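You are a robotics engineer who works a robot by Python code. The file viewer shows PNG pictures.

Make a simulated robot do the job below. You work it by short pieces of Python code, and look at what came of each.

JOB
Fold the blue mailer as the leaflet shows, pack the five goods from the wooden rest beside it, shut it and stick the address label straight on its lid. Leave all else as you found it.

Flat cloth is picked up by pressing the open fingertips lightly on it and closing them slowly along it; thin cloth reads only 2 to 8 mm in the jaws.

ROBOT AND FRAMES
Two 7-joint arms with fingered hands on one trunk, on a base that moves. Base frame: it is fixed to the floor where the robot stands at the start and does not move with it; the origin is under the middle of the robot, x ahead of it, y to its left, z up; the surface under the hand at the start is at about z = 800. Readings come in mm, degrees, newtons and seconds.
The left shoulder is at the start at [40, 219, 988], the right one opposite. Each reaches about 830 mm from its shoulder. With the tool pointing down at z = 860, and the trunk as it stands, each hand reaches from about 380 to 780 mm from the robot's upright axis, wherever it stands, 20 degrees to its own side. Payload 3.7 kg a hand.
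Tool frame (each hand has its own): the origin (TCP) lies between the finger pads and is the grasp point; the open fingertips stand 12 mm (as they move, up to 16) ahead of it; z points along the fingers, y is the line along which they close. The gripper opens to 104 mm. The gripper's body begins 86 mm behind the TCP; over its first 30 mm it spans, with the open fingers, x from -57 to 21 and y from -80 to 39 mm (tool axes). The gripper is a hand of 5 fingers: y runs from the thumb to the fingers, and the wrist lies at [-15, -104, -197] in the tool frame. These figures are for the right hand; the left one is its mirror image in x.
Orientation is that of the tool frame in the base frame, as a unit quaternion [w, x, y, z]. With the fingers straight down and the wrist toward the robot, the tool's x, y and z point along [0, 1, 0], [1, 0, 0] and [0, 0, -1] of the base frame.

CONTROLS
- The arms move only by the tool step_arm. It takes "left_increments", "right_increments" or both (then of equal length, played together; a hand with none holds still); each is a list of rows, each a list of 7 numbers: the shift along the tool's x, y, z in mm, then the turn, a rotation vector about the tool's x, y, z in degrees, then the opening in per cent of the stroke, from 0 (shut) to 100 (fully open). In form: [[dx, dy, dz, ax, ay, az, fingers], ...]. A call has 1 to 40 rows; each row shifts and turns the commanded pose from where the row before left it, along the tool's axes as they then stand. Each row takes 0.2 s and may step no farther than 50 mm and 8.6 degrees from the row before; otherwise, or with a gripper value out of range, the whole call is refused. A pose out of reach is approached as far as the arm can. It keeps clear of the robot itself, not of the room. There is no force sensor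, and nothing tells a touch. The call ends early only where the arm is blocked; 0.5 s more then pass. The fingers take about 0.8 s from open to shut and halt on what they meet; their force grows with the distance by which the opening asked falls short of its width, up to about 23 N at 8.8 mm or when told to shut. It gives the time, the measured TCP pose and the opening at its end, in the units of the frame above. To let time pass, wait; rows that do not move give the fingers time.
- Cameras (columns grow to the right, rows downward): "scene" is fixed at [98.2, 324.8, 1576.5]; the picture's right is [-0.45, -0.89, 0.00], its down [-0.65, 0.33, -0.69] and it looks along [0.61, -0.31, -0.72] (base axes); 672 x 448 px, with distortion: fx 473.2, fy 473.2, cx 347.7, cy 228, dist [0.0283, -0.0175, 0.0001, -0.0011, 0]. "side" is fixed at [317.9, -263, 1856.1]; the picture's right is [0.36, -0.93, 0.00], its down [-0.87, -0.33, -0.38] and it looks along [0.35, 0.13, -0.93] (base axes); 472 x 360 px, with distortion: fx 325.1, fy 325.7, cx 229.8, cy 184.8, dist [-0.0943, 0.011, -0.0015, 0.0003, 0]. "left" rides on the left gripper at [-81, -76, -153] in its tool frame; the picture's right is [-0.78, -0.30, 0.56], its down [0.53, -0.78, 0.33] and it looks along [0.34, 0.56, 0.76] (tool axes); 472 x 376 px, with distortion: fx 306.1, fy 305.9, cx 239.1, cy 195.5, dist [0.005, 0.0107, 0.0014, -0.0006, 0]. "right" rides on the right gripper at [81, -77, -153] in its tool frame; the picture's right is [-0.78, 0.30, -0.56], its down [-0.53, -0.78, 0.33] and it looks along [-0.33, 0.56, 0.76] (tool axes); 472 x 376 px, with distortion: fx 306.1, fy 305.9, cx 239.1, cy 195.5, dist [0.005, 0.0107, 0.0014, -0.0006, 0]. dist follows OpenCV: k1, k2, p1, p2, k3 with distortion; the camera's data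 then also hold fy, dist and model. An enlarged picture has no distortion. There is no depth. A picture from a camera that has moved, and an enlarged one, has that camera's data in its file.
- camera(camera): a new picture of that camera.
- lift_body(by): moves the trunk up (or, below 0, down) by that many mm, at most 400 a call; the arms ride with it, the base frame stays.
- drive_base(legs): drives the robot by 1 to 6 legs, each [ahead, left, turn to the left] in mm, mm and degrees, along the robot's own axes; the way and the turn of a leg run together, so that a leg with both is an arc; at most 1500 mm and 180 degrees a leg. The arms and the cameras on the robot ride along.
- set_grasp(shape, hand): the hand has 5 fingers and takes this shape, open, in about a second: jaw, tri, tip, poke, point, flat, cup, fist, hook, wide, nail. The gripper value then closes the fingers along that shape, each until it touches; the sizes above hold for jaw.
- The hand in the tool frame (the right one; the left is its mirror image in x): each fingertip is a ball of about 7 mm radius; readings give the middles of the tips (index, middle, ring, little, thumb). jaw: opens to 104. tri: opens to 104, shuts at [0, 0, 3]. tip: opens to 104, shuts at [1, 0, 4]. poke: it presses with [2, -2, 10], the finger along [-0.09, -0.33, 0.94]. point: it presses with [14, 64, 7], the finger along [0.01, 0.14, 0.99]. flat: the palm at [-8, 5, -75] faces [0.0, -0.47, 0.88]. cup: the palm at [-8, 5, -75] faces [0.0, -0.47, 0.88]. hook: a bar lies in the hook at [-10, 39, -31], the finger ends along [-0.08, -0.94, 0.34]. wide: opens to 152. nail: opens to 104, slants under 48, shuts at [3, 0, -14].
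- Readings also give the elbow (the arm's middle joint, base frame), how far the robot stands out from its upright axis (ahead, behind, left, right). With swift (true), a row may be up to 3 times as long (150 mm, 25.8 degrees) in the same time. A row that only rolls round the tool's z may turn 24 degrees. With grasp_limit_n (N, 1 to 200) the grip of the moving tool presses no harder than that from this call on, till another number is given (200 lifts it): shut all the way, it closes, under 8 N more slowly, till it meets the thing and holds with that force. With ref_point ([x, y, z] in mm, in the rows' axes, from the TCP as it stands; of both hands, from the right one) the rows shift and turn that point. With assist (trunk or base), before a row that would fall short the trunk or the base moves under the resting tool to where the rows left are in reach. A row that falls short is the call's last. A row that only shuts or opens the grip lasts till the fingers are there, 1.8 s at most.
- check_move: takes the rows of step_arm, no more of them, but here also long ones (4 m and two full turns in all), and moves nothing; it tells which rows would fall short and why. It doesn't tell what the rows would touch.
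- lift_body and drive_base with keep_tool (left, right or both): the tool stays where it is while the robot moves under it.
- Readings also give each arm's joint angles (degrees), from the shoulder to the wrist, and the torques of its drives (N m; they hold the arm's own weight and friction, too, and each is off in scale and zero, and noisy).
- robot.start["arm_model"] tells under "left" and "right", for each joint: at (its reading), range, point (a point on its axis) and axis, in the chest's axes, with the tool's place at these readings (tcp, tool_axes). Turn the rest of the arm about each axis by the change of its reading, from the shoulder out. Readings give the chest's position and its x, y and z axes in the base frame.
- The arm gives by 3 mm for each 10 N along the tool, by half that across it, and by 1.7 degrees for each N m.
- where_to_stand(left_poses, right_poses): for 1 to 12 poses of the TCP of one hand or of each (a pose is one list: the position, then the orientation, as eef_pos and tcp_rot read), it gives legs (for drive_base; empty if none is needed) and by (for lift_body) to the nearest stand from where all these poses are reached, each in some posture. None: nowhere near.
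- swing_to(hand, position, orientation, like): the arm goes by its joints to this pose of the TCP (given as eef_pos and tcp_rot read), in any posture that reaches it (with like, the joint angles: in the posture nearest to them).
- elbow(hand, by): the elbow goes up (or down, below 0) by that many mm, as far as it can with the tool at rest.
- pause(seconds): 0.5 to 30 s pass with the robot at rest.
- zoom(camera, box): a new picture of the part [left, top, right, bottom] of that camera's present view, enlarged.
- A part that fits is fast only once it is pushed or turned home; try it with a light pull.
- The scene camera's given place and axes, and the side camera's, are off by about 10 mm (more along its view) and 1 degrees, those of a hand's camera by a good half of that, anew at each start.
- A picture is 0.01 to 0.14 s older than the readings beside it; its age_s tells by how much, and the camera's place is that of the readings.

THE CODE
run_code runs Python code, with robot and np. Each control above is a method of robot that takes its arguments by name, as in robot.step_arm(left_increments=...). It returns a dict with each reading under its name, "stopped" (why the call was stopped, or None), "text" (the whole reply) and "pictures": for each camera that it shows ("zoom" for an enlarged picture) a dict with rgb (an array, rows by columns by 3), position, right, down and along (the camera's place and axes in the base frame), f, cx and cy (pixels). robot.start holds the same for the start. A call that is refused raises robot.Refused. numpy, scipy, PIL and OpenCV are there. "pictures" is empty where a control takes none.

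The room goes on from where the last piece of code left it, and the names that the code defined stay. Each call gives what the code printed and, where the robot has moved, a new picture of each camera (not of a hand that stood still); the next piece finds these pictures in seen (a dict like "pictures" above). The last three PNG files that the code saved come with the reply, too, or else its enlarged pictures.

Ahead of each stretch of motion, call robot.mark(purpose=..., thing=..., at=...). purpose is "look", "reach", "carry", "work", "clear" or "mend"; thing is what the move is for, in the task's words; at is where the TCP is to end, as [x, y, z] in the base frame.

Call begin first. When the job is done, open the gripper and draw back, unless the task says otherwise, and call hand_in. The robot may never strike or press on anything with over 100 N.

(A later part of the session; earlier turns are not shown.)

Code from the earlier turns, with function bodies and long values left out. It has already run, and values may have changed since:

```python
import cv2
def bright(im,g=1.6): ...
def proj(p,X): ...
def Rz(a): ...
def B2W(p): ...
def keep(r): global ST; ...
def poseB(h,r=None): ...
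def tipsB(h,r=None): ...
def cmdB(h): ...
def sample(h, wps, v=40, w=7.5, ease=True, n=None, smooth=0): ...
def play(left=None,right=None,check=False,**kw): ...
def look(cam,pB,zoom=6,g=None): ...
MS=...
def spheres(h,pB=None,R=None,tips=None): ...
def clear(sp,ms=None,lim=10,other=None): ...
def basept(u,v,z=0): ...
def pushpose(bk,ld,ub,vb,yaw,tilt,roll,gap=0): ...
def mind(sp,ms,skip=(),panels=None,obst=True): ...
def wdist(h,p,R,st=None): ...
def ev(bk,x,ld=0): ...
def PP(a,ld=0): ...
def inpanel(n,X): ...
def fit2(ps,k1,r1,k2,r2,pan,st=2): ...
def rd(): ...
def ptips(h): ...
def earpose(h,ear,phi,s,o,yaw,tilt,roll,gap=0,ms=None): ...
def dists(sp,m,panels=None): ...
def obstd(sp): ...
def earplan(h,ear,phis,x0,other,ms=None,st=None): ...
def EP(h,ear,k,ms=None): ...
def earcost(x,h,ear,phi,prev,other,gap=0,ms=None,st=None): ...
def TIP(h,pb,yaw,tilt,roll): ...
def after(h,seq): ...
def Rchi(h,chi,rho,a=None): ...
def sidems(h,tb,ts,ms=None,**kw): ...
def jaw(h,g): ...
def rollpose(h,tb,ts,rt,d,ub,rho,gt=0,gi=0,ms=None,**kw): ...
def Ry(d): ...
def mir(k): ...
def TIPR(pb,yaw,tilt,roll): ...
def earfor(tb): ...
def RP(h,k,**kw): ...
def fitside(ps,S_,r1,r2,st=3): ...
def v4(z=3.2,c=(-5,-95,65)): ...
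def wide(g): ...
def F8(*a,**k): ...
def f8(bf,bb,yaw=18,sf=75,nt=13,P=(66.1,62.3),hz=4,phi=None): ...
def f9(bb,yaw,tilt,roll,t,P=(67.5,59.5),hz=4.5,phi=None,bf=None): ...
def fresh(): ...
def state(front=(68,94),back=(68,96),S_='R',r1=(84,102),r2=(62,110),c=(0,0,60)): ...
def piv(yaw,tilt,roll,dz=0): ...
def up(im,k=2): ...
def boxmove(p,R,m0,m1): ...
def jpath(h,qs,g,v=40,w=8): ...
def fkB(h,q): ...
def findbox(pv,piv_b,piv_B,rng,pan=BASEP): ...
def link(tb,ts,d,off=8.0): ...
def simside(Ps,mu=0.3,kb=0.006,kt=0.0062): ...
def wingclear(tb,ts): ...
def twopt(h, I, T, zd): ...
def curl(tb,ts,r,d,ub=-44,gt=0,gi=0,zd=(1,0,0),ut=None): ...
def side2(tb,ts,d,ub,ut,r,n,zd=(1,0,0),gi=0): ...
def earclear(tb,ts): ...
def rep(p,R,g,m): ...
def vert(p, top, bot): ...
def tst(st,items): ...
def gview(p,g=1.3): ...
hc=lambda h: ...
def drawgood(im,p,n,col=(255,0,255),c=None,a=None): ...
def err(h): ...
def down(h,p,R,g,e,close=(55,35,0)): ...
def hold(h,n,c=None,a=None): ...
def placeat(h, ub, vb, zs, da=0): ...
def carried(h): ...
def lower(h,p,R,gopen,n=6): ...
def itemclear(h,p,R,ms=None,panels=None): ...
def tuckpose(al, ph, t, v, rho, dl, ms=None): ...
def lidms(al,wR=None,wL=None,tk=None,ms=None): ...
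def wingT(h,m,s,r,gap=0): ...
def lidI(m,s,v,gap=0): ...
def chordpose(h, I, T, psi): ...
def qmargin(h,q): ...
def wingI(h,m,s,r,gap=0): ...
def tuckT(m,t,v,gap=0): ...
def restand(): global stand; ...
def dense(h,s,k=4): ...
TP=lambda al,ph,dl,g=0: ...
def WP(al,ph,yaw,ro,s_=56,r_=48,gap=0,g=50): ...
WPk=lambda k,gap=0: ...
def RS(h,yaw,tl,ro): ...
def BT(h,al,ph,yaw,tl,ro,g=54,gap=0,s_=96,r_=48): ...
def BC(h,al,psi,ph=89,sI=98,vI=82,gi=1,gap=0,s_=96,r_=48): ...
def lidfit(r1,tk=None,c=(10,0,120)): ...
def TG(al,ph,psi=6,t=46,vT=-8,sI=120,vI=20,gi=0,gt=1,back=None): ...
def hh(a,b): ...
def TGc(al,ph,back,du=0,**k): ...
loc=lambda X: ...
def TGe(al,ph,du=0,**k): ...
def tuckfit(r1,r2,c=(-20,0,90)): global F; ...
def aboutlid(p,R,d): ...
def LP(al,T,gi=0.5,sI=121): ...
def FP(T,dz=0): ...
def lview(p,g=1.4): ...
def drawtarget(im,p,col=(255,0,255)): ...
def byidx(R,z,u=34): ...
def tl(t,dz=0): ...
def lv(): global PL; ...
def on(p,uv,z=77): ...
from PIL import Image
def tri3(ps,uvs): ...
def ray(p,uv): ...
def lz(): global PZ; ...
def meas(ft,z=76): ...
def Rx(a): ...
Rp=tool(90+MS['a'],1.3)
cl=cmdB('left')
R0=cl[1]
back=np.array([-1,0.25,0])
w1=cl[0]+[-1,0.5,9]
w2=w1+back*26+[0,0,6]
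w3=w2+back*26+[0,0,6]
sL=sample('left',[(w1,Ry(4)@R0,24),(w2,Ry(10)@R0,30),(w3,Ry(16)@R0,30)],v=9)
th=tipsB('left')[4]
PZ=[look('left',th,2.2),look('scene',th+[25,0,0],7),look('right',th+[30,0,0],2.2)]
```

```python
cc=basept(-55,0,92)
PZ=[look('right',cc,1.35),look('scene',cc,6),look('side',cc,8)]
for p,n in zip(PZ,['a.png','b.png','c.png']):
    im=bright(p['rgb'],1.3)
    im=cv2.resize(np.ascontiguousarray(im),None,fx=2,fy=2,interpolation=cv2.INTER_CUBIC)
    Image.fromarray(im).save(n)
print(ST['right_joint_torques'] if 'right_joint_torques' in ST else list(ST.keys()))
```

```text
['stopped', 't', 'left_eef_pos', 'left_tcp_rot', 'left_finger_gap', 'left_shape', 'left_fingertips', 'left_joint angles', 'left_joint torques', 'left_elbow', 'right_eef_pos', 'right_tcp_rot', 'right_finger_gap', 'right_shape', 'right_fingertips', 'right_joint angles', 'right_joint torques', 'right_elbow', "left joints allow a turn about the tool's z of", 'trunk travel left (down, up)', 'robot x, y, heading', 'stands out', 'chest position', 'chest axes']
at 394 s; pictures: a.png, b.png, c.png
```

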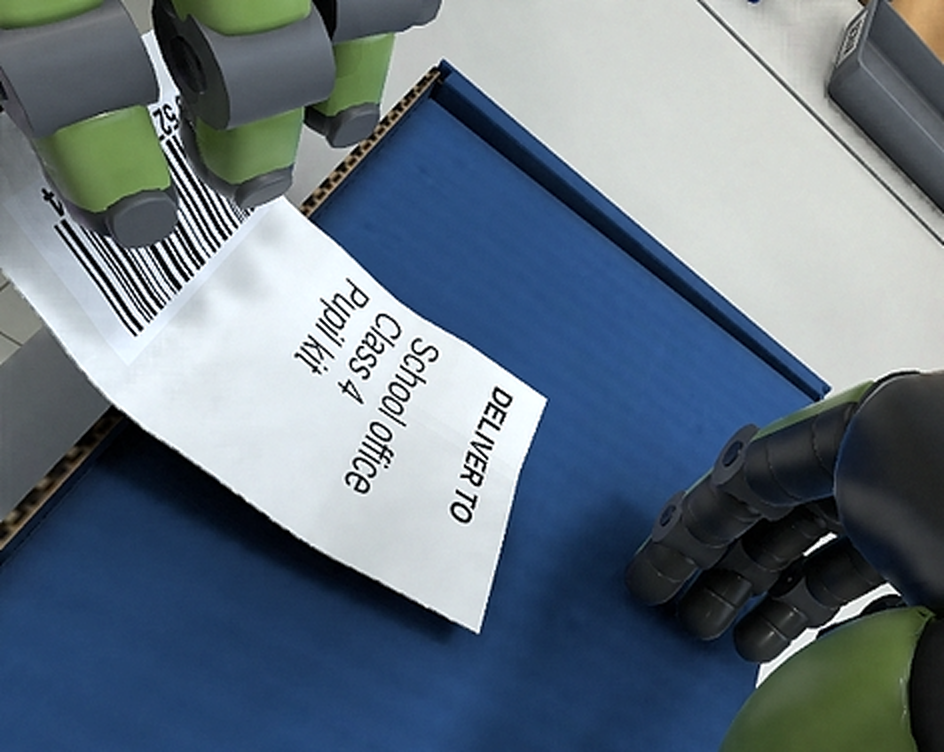

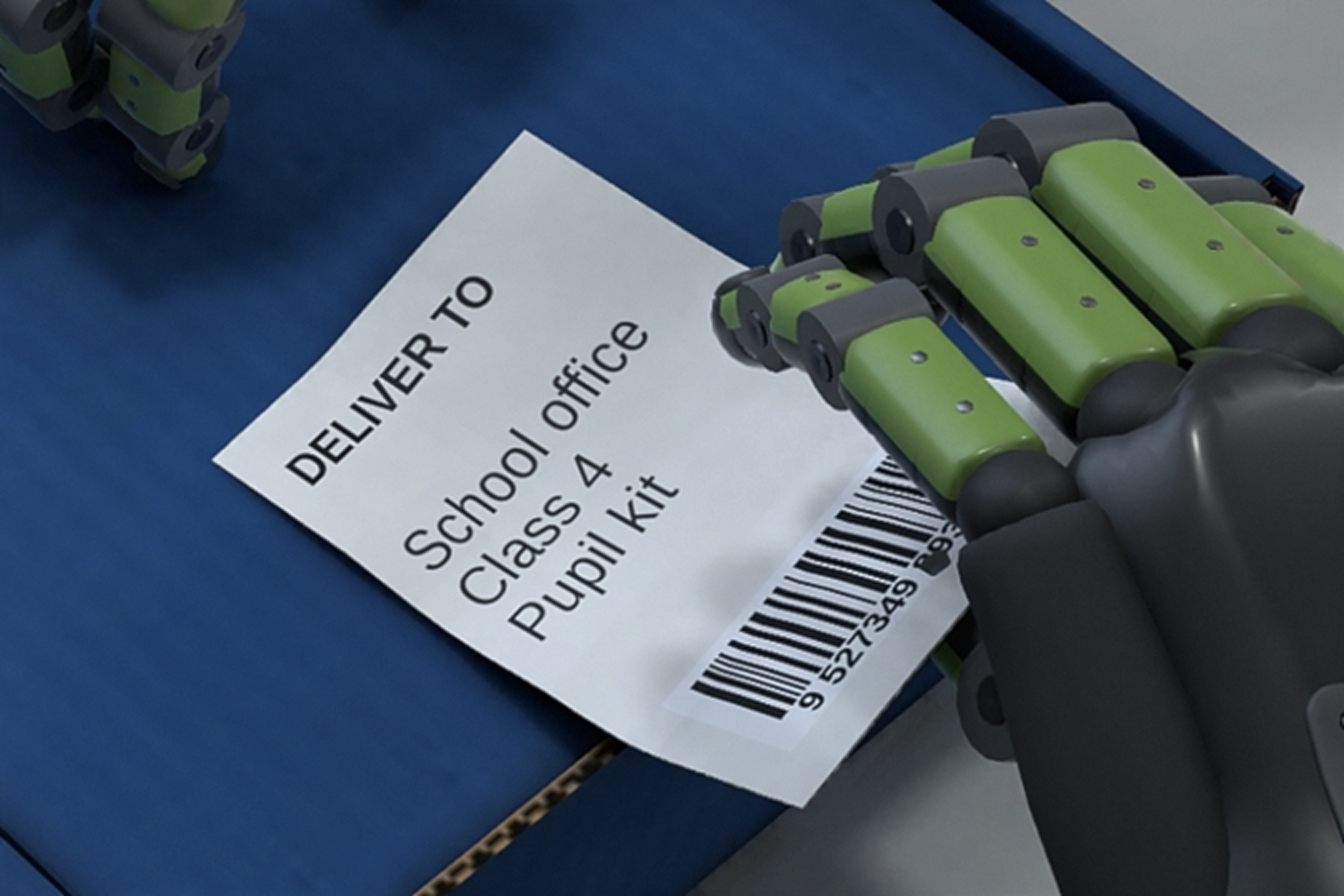

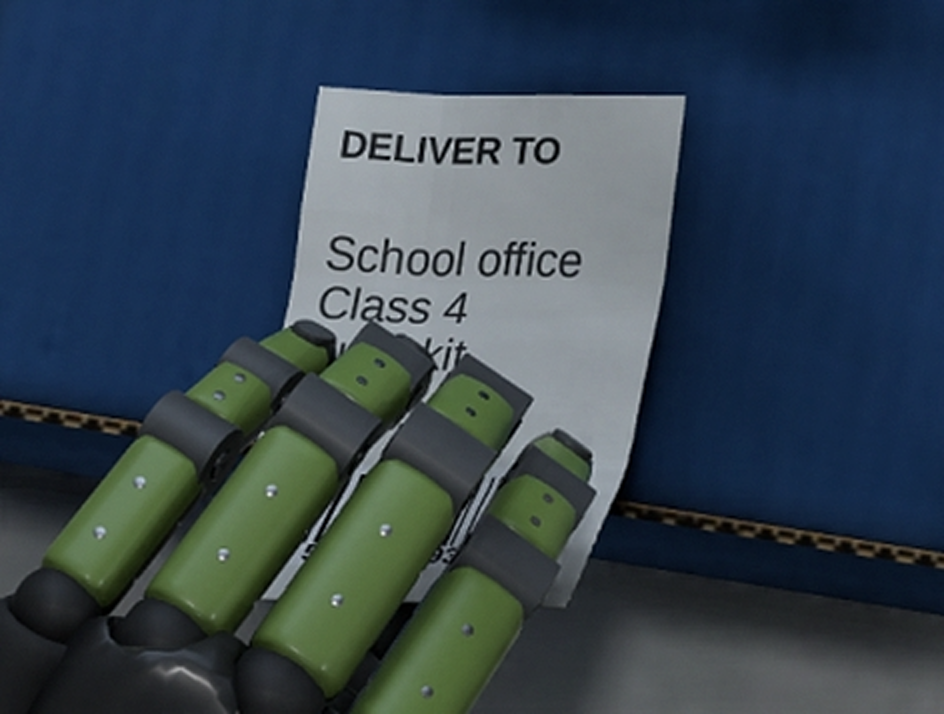

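```python
M4=meas({'FL':[(547,399),(213,460),(319,86)],'FR':[(481,633),(525,130),(686,96)],'NL':[(153,32),(803,807),(254,601)],'S':[(426,353),(427,550),(341,254)],'e':[(357,483),(630,333),(567,262)],'O':[(462,513),(476,292),(548,151)],'D':[(501,397),(306,468),(353,146)],'P':[(355,295),(530,622),None],'t':[(305,365),(665,490),None],'NR':[None,None,(566,607)],'poke':[None,(933,562),None]},z=105)
d=M4['FR']-M4['FL']; print(np.linalg.norm(d),np.degrees(np.arctan2(d[0],-d[1])))
d=M4['FL']-M4['NL']; print(np.linalg.norm(d),np.degrees(np.arctan2(d[1],d[0])))
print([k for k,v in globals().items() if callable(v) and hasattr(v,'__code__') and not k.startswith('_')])
print(ST['right_joint torques'],ST['right_joint angles'])
```

```text
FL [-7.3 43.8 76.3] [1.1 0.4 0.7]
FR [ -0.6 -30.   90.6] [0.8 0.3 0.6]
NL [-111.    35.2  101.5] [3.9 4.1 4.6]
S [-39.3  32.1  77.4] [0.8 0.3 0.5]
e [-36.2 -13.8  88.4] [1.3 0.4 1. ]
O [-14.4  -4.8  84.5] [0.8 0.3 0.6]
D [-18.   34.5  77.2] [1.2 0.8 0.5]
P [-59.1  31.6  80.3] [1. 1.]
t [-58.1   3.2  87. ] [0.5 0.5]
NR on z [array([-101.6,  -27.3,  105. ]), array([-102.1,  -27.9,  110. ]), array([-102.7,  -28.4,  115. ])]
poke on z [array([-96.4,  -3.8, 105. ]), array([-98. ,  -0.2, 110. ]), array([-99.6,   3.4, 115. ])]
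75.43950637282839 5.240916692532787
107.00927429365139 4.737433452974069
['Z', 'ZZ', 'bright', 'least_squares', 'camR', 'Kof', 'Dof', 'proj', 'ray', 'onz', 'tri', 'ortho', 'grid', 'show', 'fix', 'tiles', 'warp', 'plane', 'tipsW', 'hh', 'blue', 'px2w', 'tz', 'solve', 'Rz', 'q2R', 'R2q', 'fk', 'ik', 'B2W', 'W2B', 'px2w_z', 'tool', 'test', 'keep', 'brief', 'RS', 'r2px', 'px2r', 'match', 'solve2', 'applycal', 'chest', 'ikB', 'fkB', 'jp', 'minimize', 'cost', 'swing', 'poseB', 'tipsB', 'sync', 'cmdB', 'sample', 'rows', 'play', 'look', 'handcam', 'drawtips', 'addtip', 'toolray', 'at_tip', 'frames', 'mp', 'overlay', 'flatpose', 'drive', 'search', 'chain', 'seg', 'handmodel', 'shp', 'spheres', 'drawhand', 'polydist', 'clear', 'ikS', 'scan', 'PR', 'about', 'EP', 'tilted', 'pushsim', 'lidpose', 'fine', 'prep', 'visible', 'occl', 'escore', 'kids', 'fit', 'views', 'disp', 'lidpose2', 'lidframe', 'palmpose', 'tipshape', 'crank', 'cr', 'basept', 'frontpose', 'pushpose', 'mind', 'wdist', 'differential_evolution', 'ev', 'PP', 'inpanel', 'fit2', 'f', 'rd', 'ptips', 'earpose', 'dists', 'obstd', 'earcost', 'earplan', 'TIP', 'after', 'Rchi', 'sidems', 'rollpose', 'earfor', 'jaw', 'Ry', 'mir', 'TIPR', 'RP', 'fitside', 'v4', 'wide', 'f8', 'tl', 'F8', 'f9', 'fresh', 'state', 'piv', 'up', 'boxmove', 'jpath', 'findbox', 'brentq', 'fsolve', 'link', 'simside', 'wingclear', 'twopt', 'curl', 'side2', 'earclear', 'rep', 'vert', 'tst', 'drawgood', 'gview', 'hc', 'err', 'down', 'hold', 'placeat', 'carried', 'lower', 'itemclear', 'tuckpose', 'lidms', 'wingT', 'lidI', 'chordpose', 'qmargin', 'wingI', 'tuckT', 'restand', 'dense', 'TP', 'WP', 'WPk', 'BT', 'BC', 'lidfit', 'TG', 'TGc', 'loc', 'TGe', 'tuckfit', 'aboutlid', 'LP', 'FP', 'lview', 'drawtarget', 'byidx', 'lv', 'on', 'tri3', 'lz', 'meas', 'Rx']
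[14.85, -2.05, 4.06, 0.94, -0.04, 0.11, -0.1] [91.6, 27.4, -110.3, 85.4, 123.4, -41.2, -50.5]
at 394 s; pictures: none, as the robot has not moved
```

```python
tr=tipsB('right')
PZ2=[look('left',tr[4]-[0,0,6],7),look('scene',tr[4]-[0,0,6],24),look('right',tr[0]-[0,0,6],6)]
for p,n in zip(PZ2,['a.png','b.png','c.png']):
    im=bright(p['rgb'],1.8)
    im=cv2.resize(np.ascontiguousarray(im),None,fx=1.5,fy=1.5,interpolation=cv2.INTER_CUBIC)
    for t in tr[[0,1,4]]:
        for dz,col in[(0,(255,0,0)),(-7,(255,255,0)),(76.3-t[2],(0,255,0))]:
            uv=(proj(p,B2W(t+[0,0,dz]))[0]+0.5)*1.5; cv2.circle(im,(int(uv[0]),int(uv[1])),3,col,1)
    Image.fromarray(im).save(n)
print(err('right'),loc(tr))
```

```text
[0.6 0.2 2.5] [[ 34.3   8.3  86. ]
 [ 52.4   7.9  85.7]
 [ 68.8   7.7  88.1]
 [ 83.4  10.6 102.1]
 [ 40.  -48.5  85.7]]
at 394 s; pictures: a.png, b.png, c.png
```

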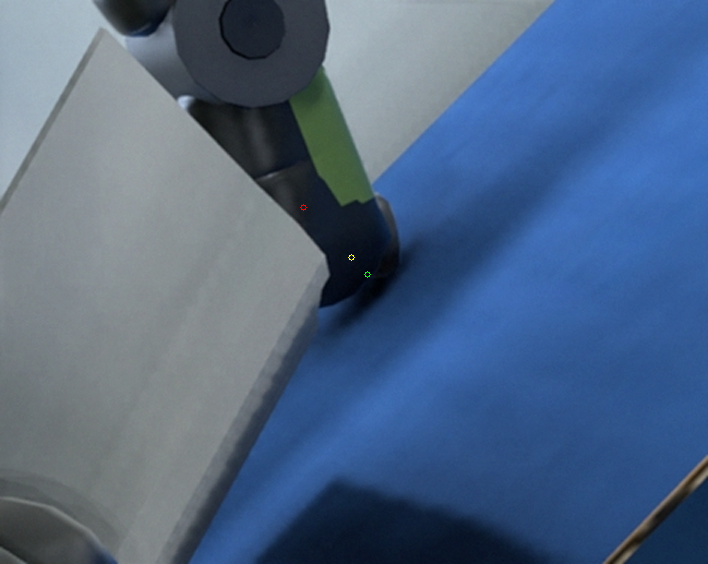

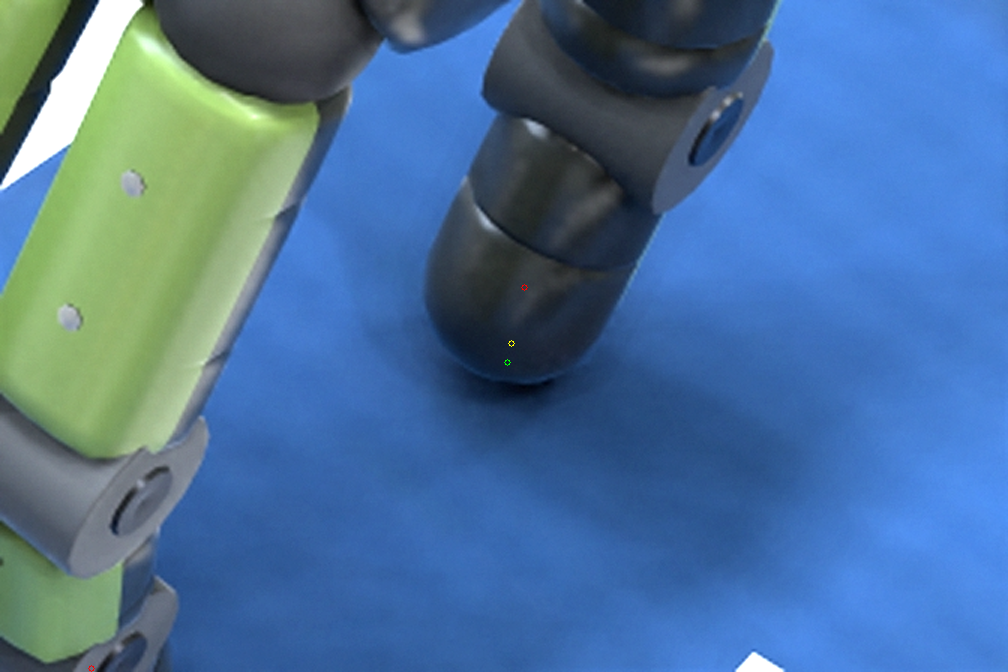

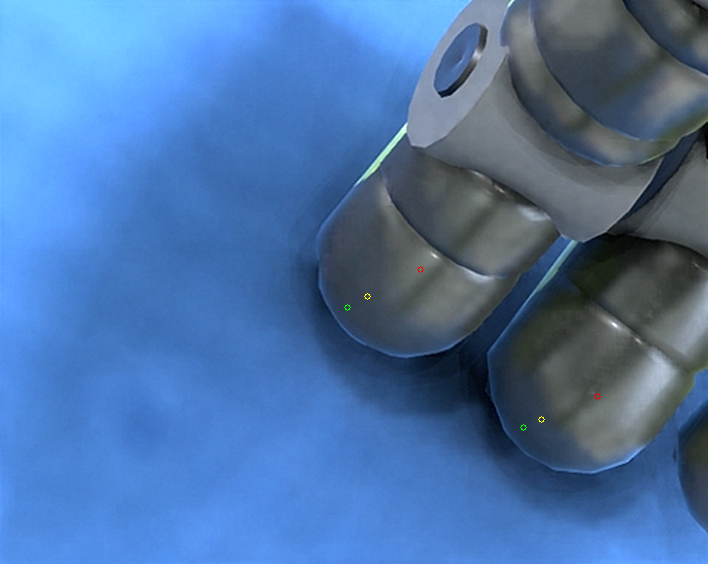

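```python
cl=cmdB('left'); tL=np.array(ST['left_fingertips']); eL=err('left')
pk=basept(-98,0,110); pk_t=poseB('left')[1].T@(pk-poseB('left')[0]); print(pk_t,tL[4])
def LPp(u,v,z,pitch,roll=10,yaw=-5):
    R=Ry(pitch)@Rx(np.radians(roll))@Rz(np.radians(yaw))@cl[1]
    return basept(u,v,z)-R@pk_t,R
for pitch in(0,-5,-10,-15):
    for z in(94,98,102):
        p,R=LPp(-43,-19.5,z,pitch); sp=spheres('left',p,R,tL)
        print(pitch,z,loc(p+tL@R.T)[[4,0,1,2]].round(0).tolist(),mind(sp,MS),'maxu',loc(sp[0])[:,0].max().round(0))
p,R=LPp(-43,-19.5,98,-8)
play(left=sample('left',[(p,R,30)],v=30),check=True)
```

```text
[  4.6 -18.2   5.1] [ -0.4 -24.1   3.4]
0 94 [[-49.0, -20.0, 89.0], [-31.0, -50.0, 120.0], [-22.0, -37.0, 126.0], [-16.0, -22.0, 134.0]] (6.396038612744757, 'front:t2') maxu -16.0
0 98 [[-49.0, -20.0, 93.0], [-31.0, -50.0, 124.0], [-22.0, -37.0, 130.0], [-16.0, -22.0, 138.0]] (9.898071595952267, 'front:t2') maxu -16.0
0 102 [[-49.0, -20.0, 97.0], [-31.0, -50.0, 128.0], [-22.0, -37.0, 134.0], [-16.0, -22.0, 142.0]] (13.55273169003782, 'front:t2') maxu -16.0
-5 94 [[-49.0, -20.0, 89.0], [-33.0, -50.0, 121.0], [-25.0, -37.0, 127.0], [-20.0, -22.0, 136.0]] (4.3577251718268215, 'front:t2') maxu -20.0
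-5 98 [[-49.0, -20.0, 93.0], [-33.0, -50.0, 125.0], [-25.0, -37.0, 131.0], [-20.0, -22.0, 140.0]] (7.867396964407277, 'front:t2') maxu -20.0
-5 102 [[-49.0, -20.0, 97.0], [-33.0, -50.0, 129.0], [-25.0, -37.0, 135.0], [-20.0, -22.0, 144.0]] (11.416521796562055, 'front:t2') maxu -20.0
-10 94 [[-49.0, -20.0, 88.0], [-35.0, -50.0, 122.0], [-28.0, -37.0, 129.0], [-24.0, -22.0, 138.0]] (1.3974968123503722, 'front:t2') maxu -24.0
-10 98 [[-49.0, -20.0, 92.0], [-35.0, -50.0, 126.0], [-28.0, -37.0, 133.0], [-24.0, -22.0, 142.0]] (5.33275511660791, 'front:t2') maxu -24.0
-10 102 [[-49.0, -20.0, 96.0], [-35.0, -50.0, 130.0], [-28.0, -37.0, 137.0], [-24.0, -22.0, 146.0]] (9.293345022098404, 'front:t2') maxu -24.0
-15 94 [[-48.0, -20.0, 88.0], [-38.0, -50.0, 122.0], [-31.0, -37.0, 130.0], [-28.0, -22.0, 140.0]] (-1.3816547340102119, 'front:t2') maxu -28.0
-15 98 [[-48.0, -20.0, 92.0], [-38.0, -50.0, 126.0], [-31.0, -37.0, 134.0], [-28.0, -22.0, 144.0]] (2.469198960169731, 'front:t2') maxu -28.0
-15 102 [[-48.0, -20.0, 96.0], [-38.0, -50.0, 130.0], [-31.0, -37.0, 138.0], [-28.0, -22.0, 148.0]] (6.387526437118282, 'front:t2') maxu -28.0
every row is in reach
left fingertips at the last pose, as now bent (base frame): [[474.0, -151.0, 928.0], [479.0, -136.0, 934.0], [480.0, -120.0, 943.0], [475.0, -109.0, 956.0], [454.0, -124.0, 897.0]]
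at 394 s; pictures: scene, side
```

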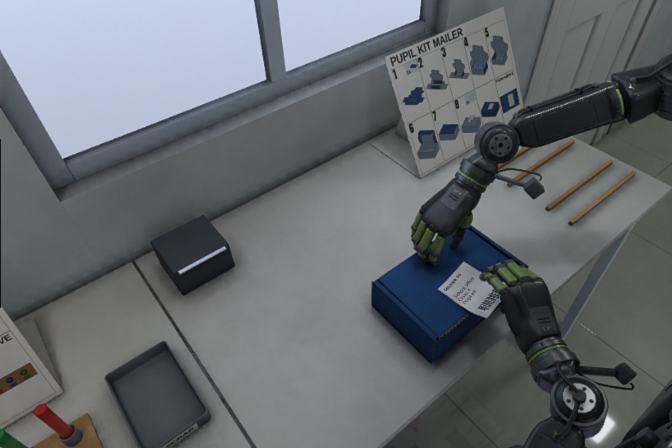

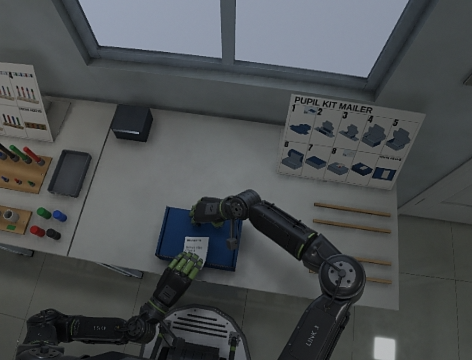

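```python
cr_=cmdB('right'); up_=cr_[0]+[0,0,34]
sR=sample('right',[(up_,cr_[1],40)],v=10)
a=LPp(-92,-2,115,-8,5,-2); b=LPp(-58,-17,113,-8,10,-5); c_=LPp(-43,-19.5,105,-8,10,-5)
sL=sample('left',[(a[0],a[1],30),(b[0],b[1],30),(c_[0],c_[1],30)],v=9,w=3.5,smooth=1)
print(len(sL),len(sR))
robot.mark(purpose='mend',thing='address label',at=B2W(c_[0]).tolist())
play(left=sL,right=sR)
def lz(cc=None,zr=1.9):
    global PZ
    cc=basept(5,-20,84) if cc is None else cc
    PZ=[look('right',cc,zr),look('scene',cc,6),look('side',cc,8)]
    for p,n in zip(PZ,['a.png','b.png','c.png']):
        im=drawtarget(bright(p['rgb'],1.3),p)
        im=cv2.resize(np.ascontiguousarray(im),None,fx=2,fy=2,interpolation=cv2.INTER_CUBIC)
        Image.fromarray(im).save(n)
lz(); print(ST['right_joint torques'])
```

```text
10 5
left at [-108.9  -78.9  118.5] err [-1.7  0.3 -1.3] ang [0.1 0.2 0. ] gap 30.9
right at [-24.  -66.5 121.5] err [0.5 0.9 1. ] ang [ 0.1  0.1 -0.2] gap 41.8
[17.58, -1.26, 6.53, 0.92, 0.36, 0.23, 0.04]
at 396 s; pictures: scene, right, left, side, a.png, b.png, c.png
```

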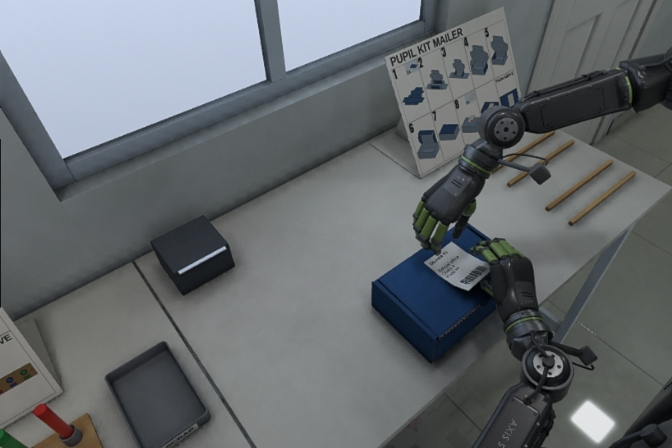

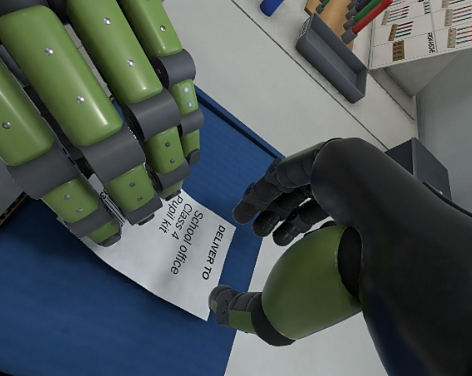

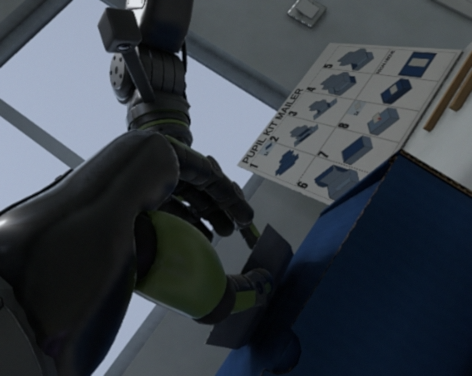

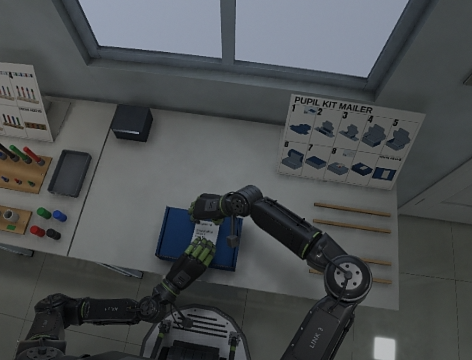

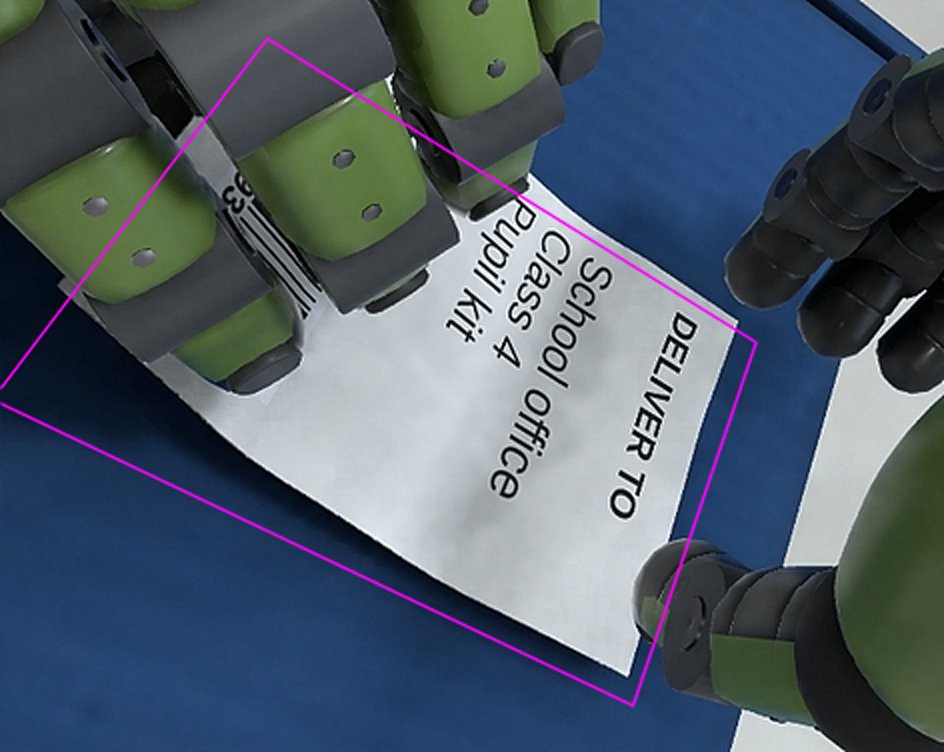

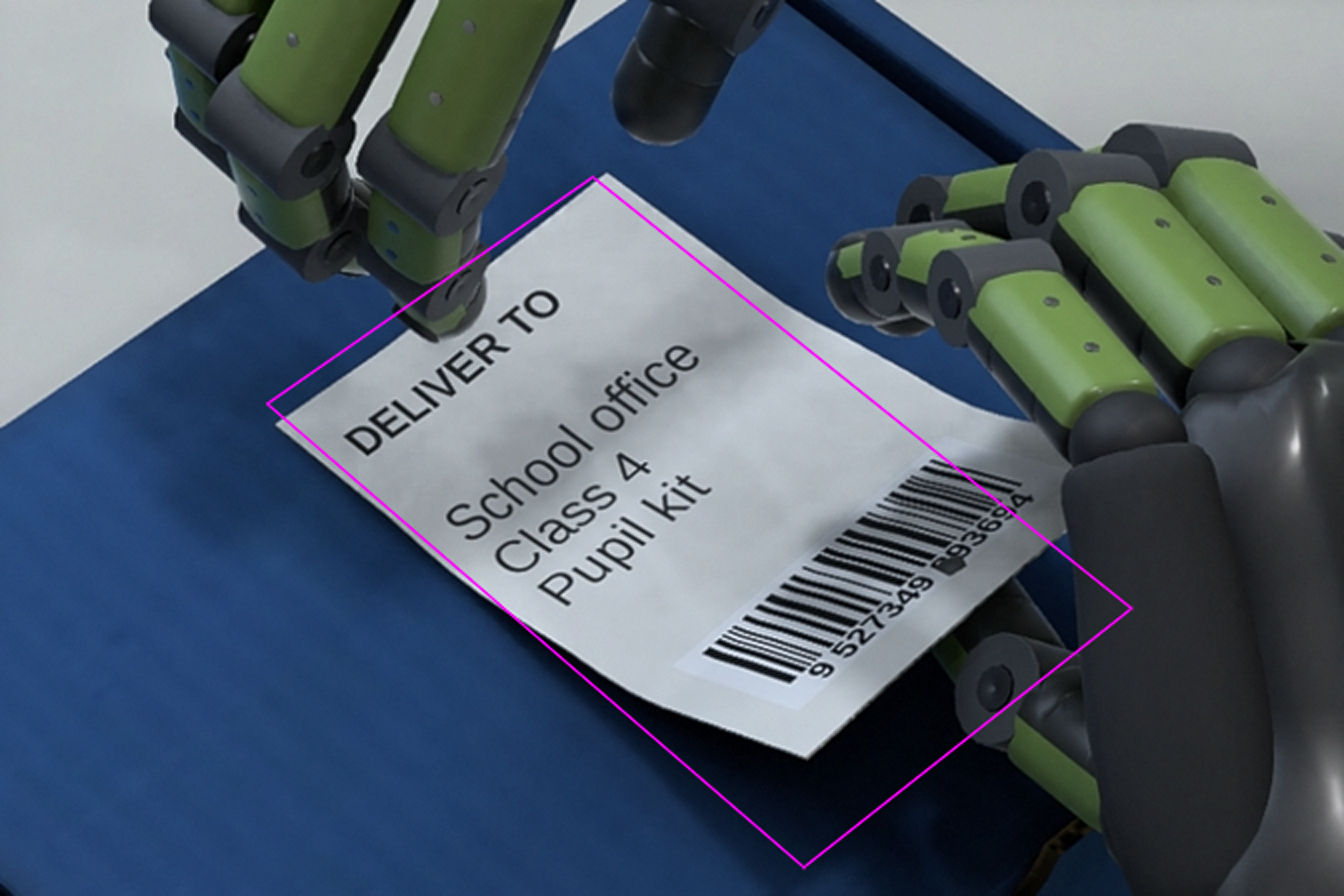

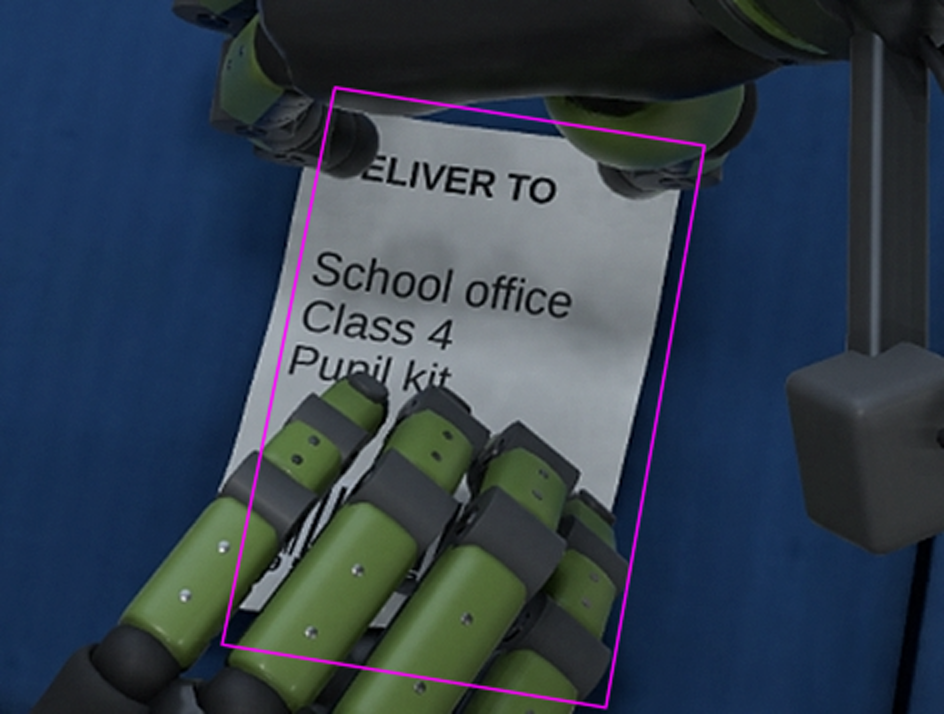

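```python
M5=meas({'FL':[(738,322),(275,424),None],'FR':[(627,677),(608,173),None],'S':[(597,271),(468,521),(328,268)],'e':[(504,485),(681,357),(557,303)],'O':[(622,507),(541,303),(543,191)],'D':[(683,323),(363,441),None],'P':[(524,212),(556,588),(302,360)],'t':[(462,333),(697,487),None],'4':[(506,352),(633,467),(442,335)],'NL':[None,(807,758),None],'poke':[None,(950,563),None]},z=98)
for a,b in [('FL','FR'),('D','O'),('S','e'),('P','t')]:
    d=M5[b]-M5[a]; print(a,b,np.degrees(np.arctan2(d[0],-d[1])).round(1), np.degrees(np.arctan2(d[2],-d[1])).round(1))
d=M5['D']-M5['P']; print('D-P',np.degrees(np.arctan2(d[1],d[0]))); d=M4['D']-M4['P']; print('D-P before',np.degrees(np.arctan2(d[1],d[0])))
print(loc(poseB('left')[0]+poseB('left')[1]@pk_t))
```

```text
FL [51.6 19.9 76.8] [0.8 0.8]
FR [ 51.1 -55.4  83.1] [0.7 0.7]
S [18.5 11.4 78. ] [1.  0.3 0.7]
e [ 17.8 -35.7  82.3] [1.2 0.4 0.9]
O [ 40.5 -28.4  80.2] [1.  0.6 0.6]
D [39.8 12.2 77.6] [0.9 0.9]
P [-0.6 12.3 80.6] [0.8 0.5 0.3]
t [ -1.9 -17.   83.9] [0.1 0.1]
4 [  8.2 -14.2  81. ] [1.  0.3 0.8]
NL on z [array([-52.4,  18.8,  98. ]), array([-54.3,  22.2, 103. ]), array([-56.2,  25.6, 108. ])]
poke on z [array([-42.2, -25. ,  98. ]), array([-44.1, -21.3, 103. ]), array([-46.1, -17.6, 108. ])]
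FL FR -0.4 4.8
D O 1.1 3.7
S e -0.9 5.2
P t -2.6 6.3
D-P -0.23673657858284383
D-P before 4.084419224880927
[-44.7 -19.2 103.7]
at 396 s; pictures: none, as the robot has not moved
```

```python
d_=LPp(-40,-21.3,99.5,-8,12,-4.8)
sL=sample('left',[(d_[0],d_[1],30)],n=4)
pa=byidx(Rp,92,32); pb=byidx(Rp,79.5,32)
sR=sample('right',[(pa,Rp,40)],n=5); sR=sR+[(pa+(pb-pa)*f,Rp,40) for f in(0.35,0.6,0.8,1,1,1)]
print(mind(spheres('left',d_[0],d_[1],tL),MS),clear(spheres('right',pb,Rp),lim=0,other=spheres('left',d_[0],d_[1],tL)))
robot.mark(purpose='work',thing='address label',at=B2W(pb).tolist())
play(left=sL,right=sR); lz(); print(loc(tipsB('right')),ST['right_joint torques'])
```

```text
(8.849668355653499, 'front:t2') {'lid:i3': -4.1, 'lid:m3': -4.9, 'lid:r3': -3.1, 'lid:t3': -6.1}
left at [-105.   -81.8  112.1] err [-0.8 -0.2 -1.7] ang [ 0.1 -0.1 -0.1] gap 31.0
right at [-23.1 -67.6  90.2] err [ 2.4 -0.2  7.7] ang [-0.3 -0.2 -0.3] gap 41.7
[[ 35.2   7.9  87.1]
 [ 52.1   7.8  86.3]
 [ 69.6   7.3  89.3]
 [ 84.2  10.3 103.3]
 [ 40.4 -49.   87. ]] [12.01, -2.53, 1.35, 1.33, -0.25, -0.32, -0.12]
at 399 s; pictures: scene, right, left, side, a.png, b.png, c.png
```

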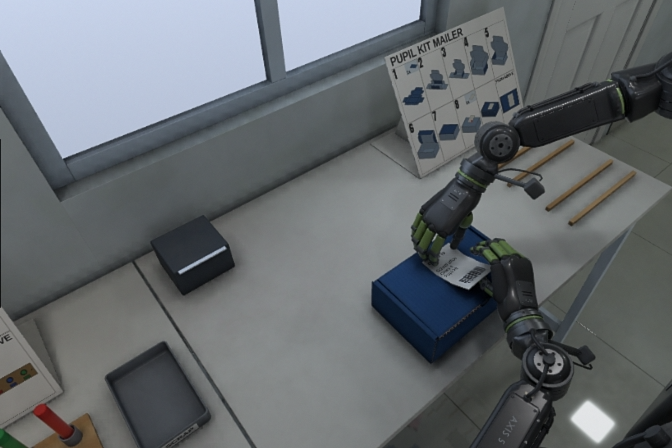

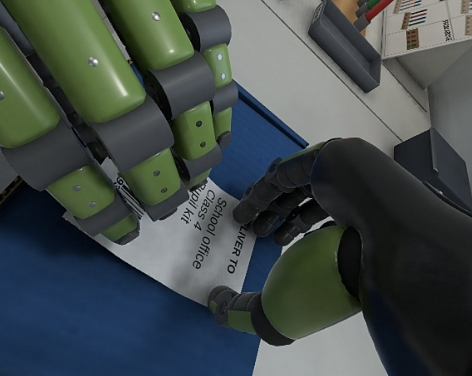

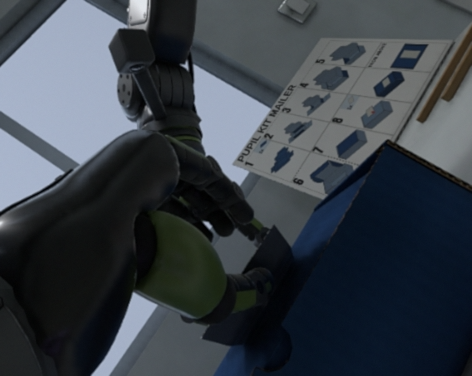

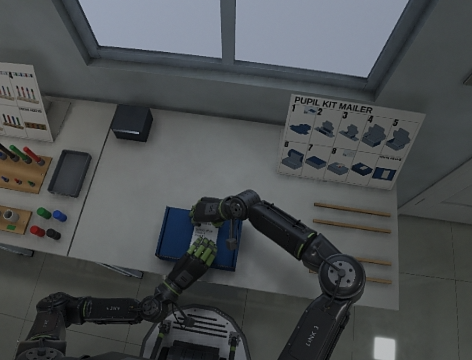

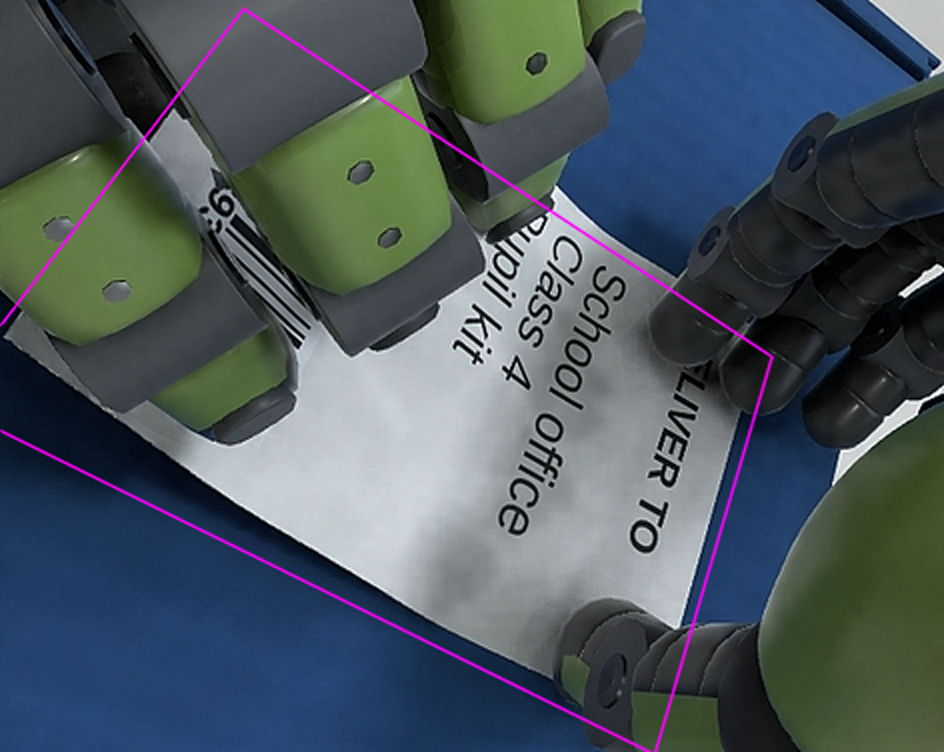

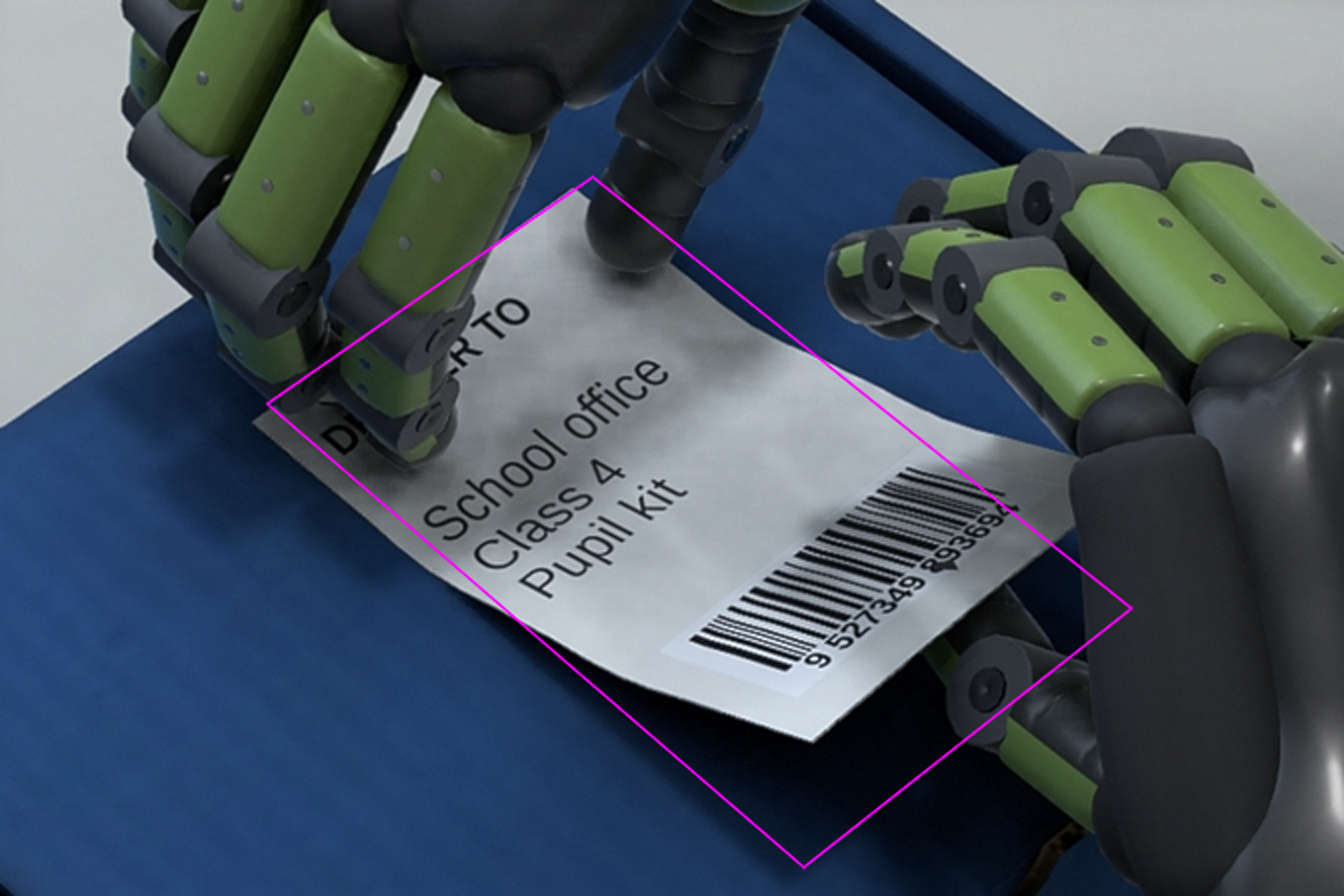

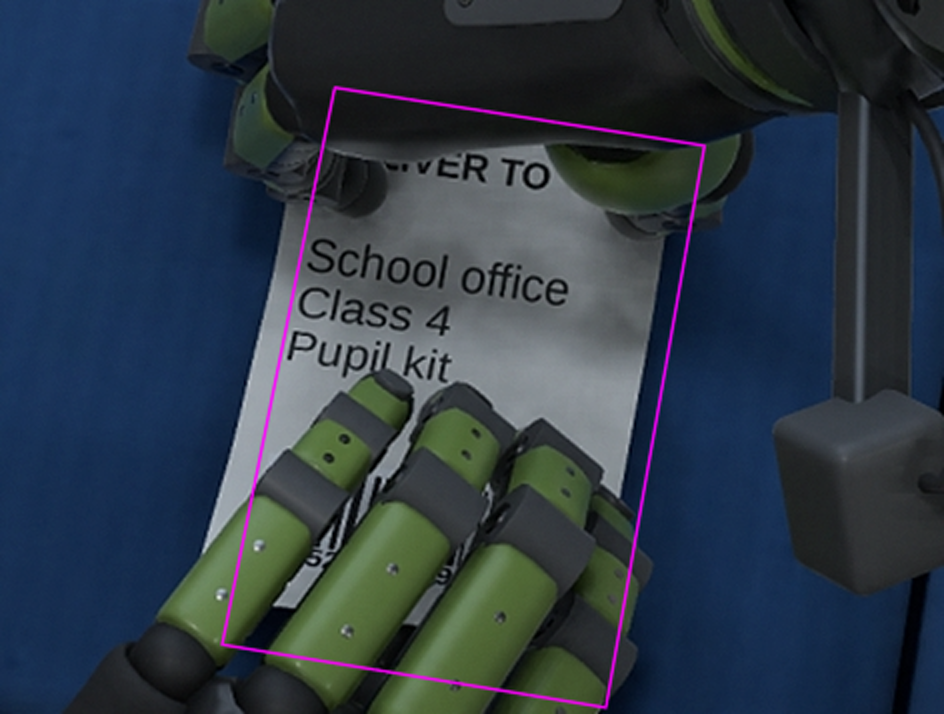

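```python
M6=meas({'FL':[None,(252,422),None],'FR':[None,(572,187),None],'S':[(610,284),(446,524),(322,254)],'e':[(514,520),(650,372),(554,291)],'O':[(644,540),(513,311),(537,177)],'P':[(528,222),(537,580),(300,348)],'t':[(467,352),(673,492),(443,368)],'4':[(517,367),(610,472),(439,323)]},z=77)
for a,b in [('S','e'),('P','t')]:
    d=M6[b]-M6[a]; print(a,b,np.degrees(np.arctan2(d[0],-d[1])).round(1), np.degrees(np.arctan2(d[2],-d[1])).round(1))
pa=byidx(Rp,96,31)
robot.mark(purpose='work',thing='address label',at=B2W(pa).tolist())
play(right=sample('right',[(byidx(Rp,90,32),Rp,40),(pa,Rp,40)],n=3)); lz(); print(loc(tipsB('right')),ST['right_joint torques'])
```

```text
FL on z [array([55. , 22.3, 77. ]), array([52.4, 25.6, 82. ]), array([49.8, 28.9, 87. ])]
FR on z [array([ 56.8, -53.5,  77. ]), array([ 54.2, -49.7,  82. ]), array([ 51.6, -45.9,  87. ])]
S [21.7 12.9 75. ] [1.3 0.6 1.1]
e [ 21.8 -34.4  75.3] [1.5 0.8 1.2]
O [ 44.4 -26.6  75.8] [1.2 0.8 0.9]
P [ 2.3 12.6 78.4] [1.8 1.5 1.2]
t [  1.7 -15.9  79.6] [1.3 0.4 1.4]
4 [ 11.1 -12.8  77.7] [1.3 0.5 1. ]
S e 0.1 0.4
P t -1.3 2.4
right at [-25.6 -68.   97.7] err [ 1.  -0.6 -1.3] ang [ 0.2 -0.  -0.2] gap 41.7
[[ 32.7   7.5  94.8]
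 [ 49.6   7.5  94. ]
 [ 67.1   6.9  97. ]
 [ 81.7   9.8 110.9]
 [ 37.3 -48.7  94.4]] [17.42, -1.63, 7.09, 0.34, 0.51, 0.12, 0.01]
at 400 s; pictures: scene, right, side, a.png, b.png, c.png
```

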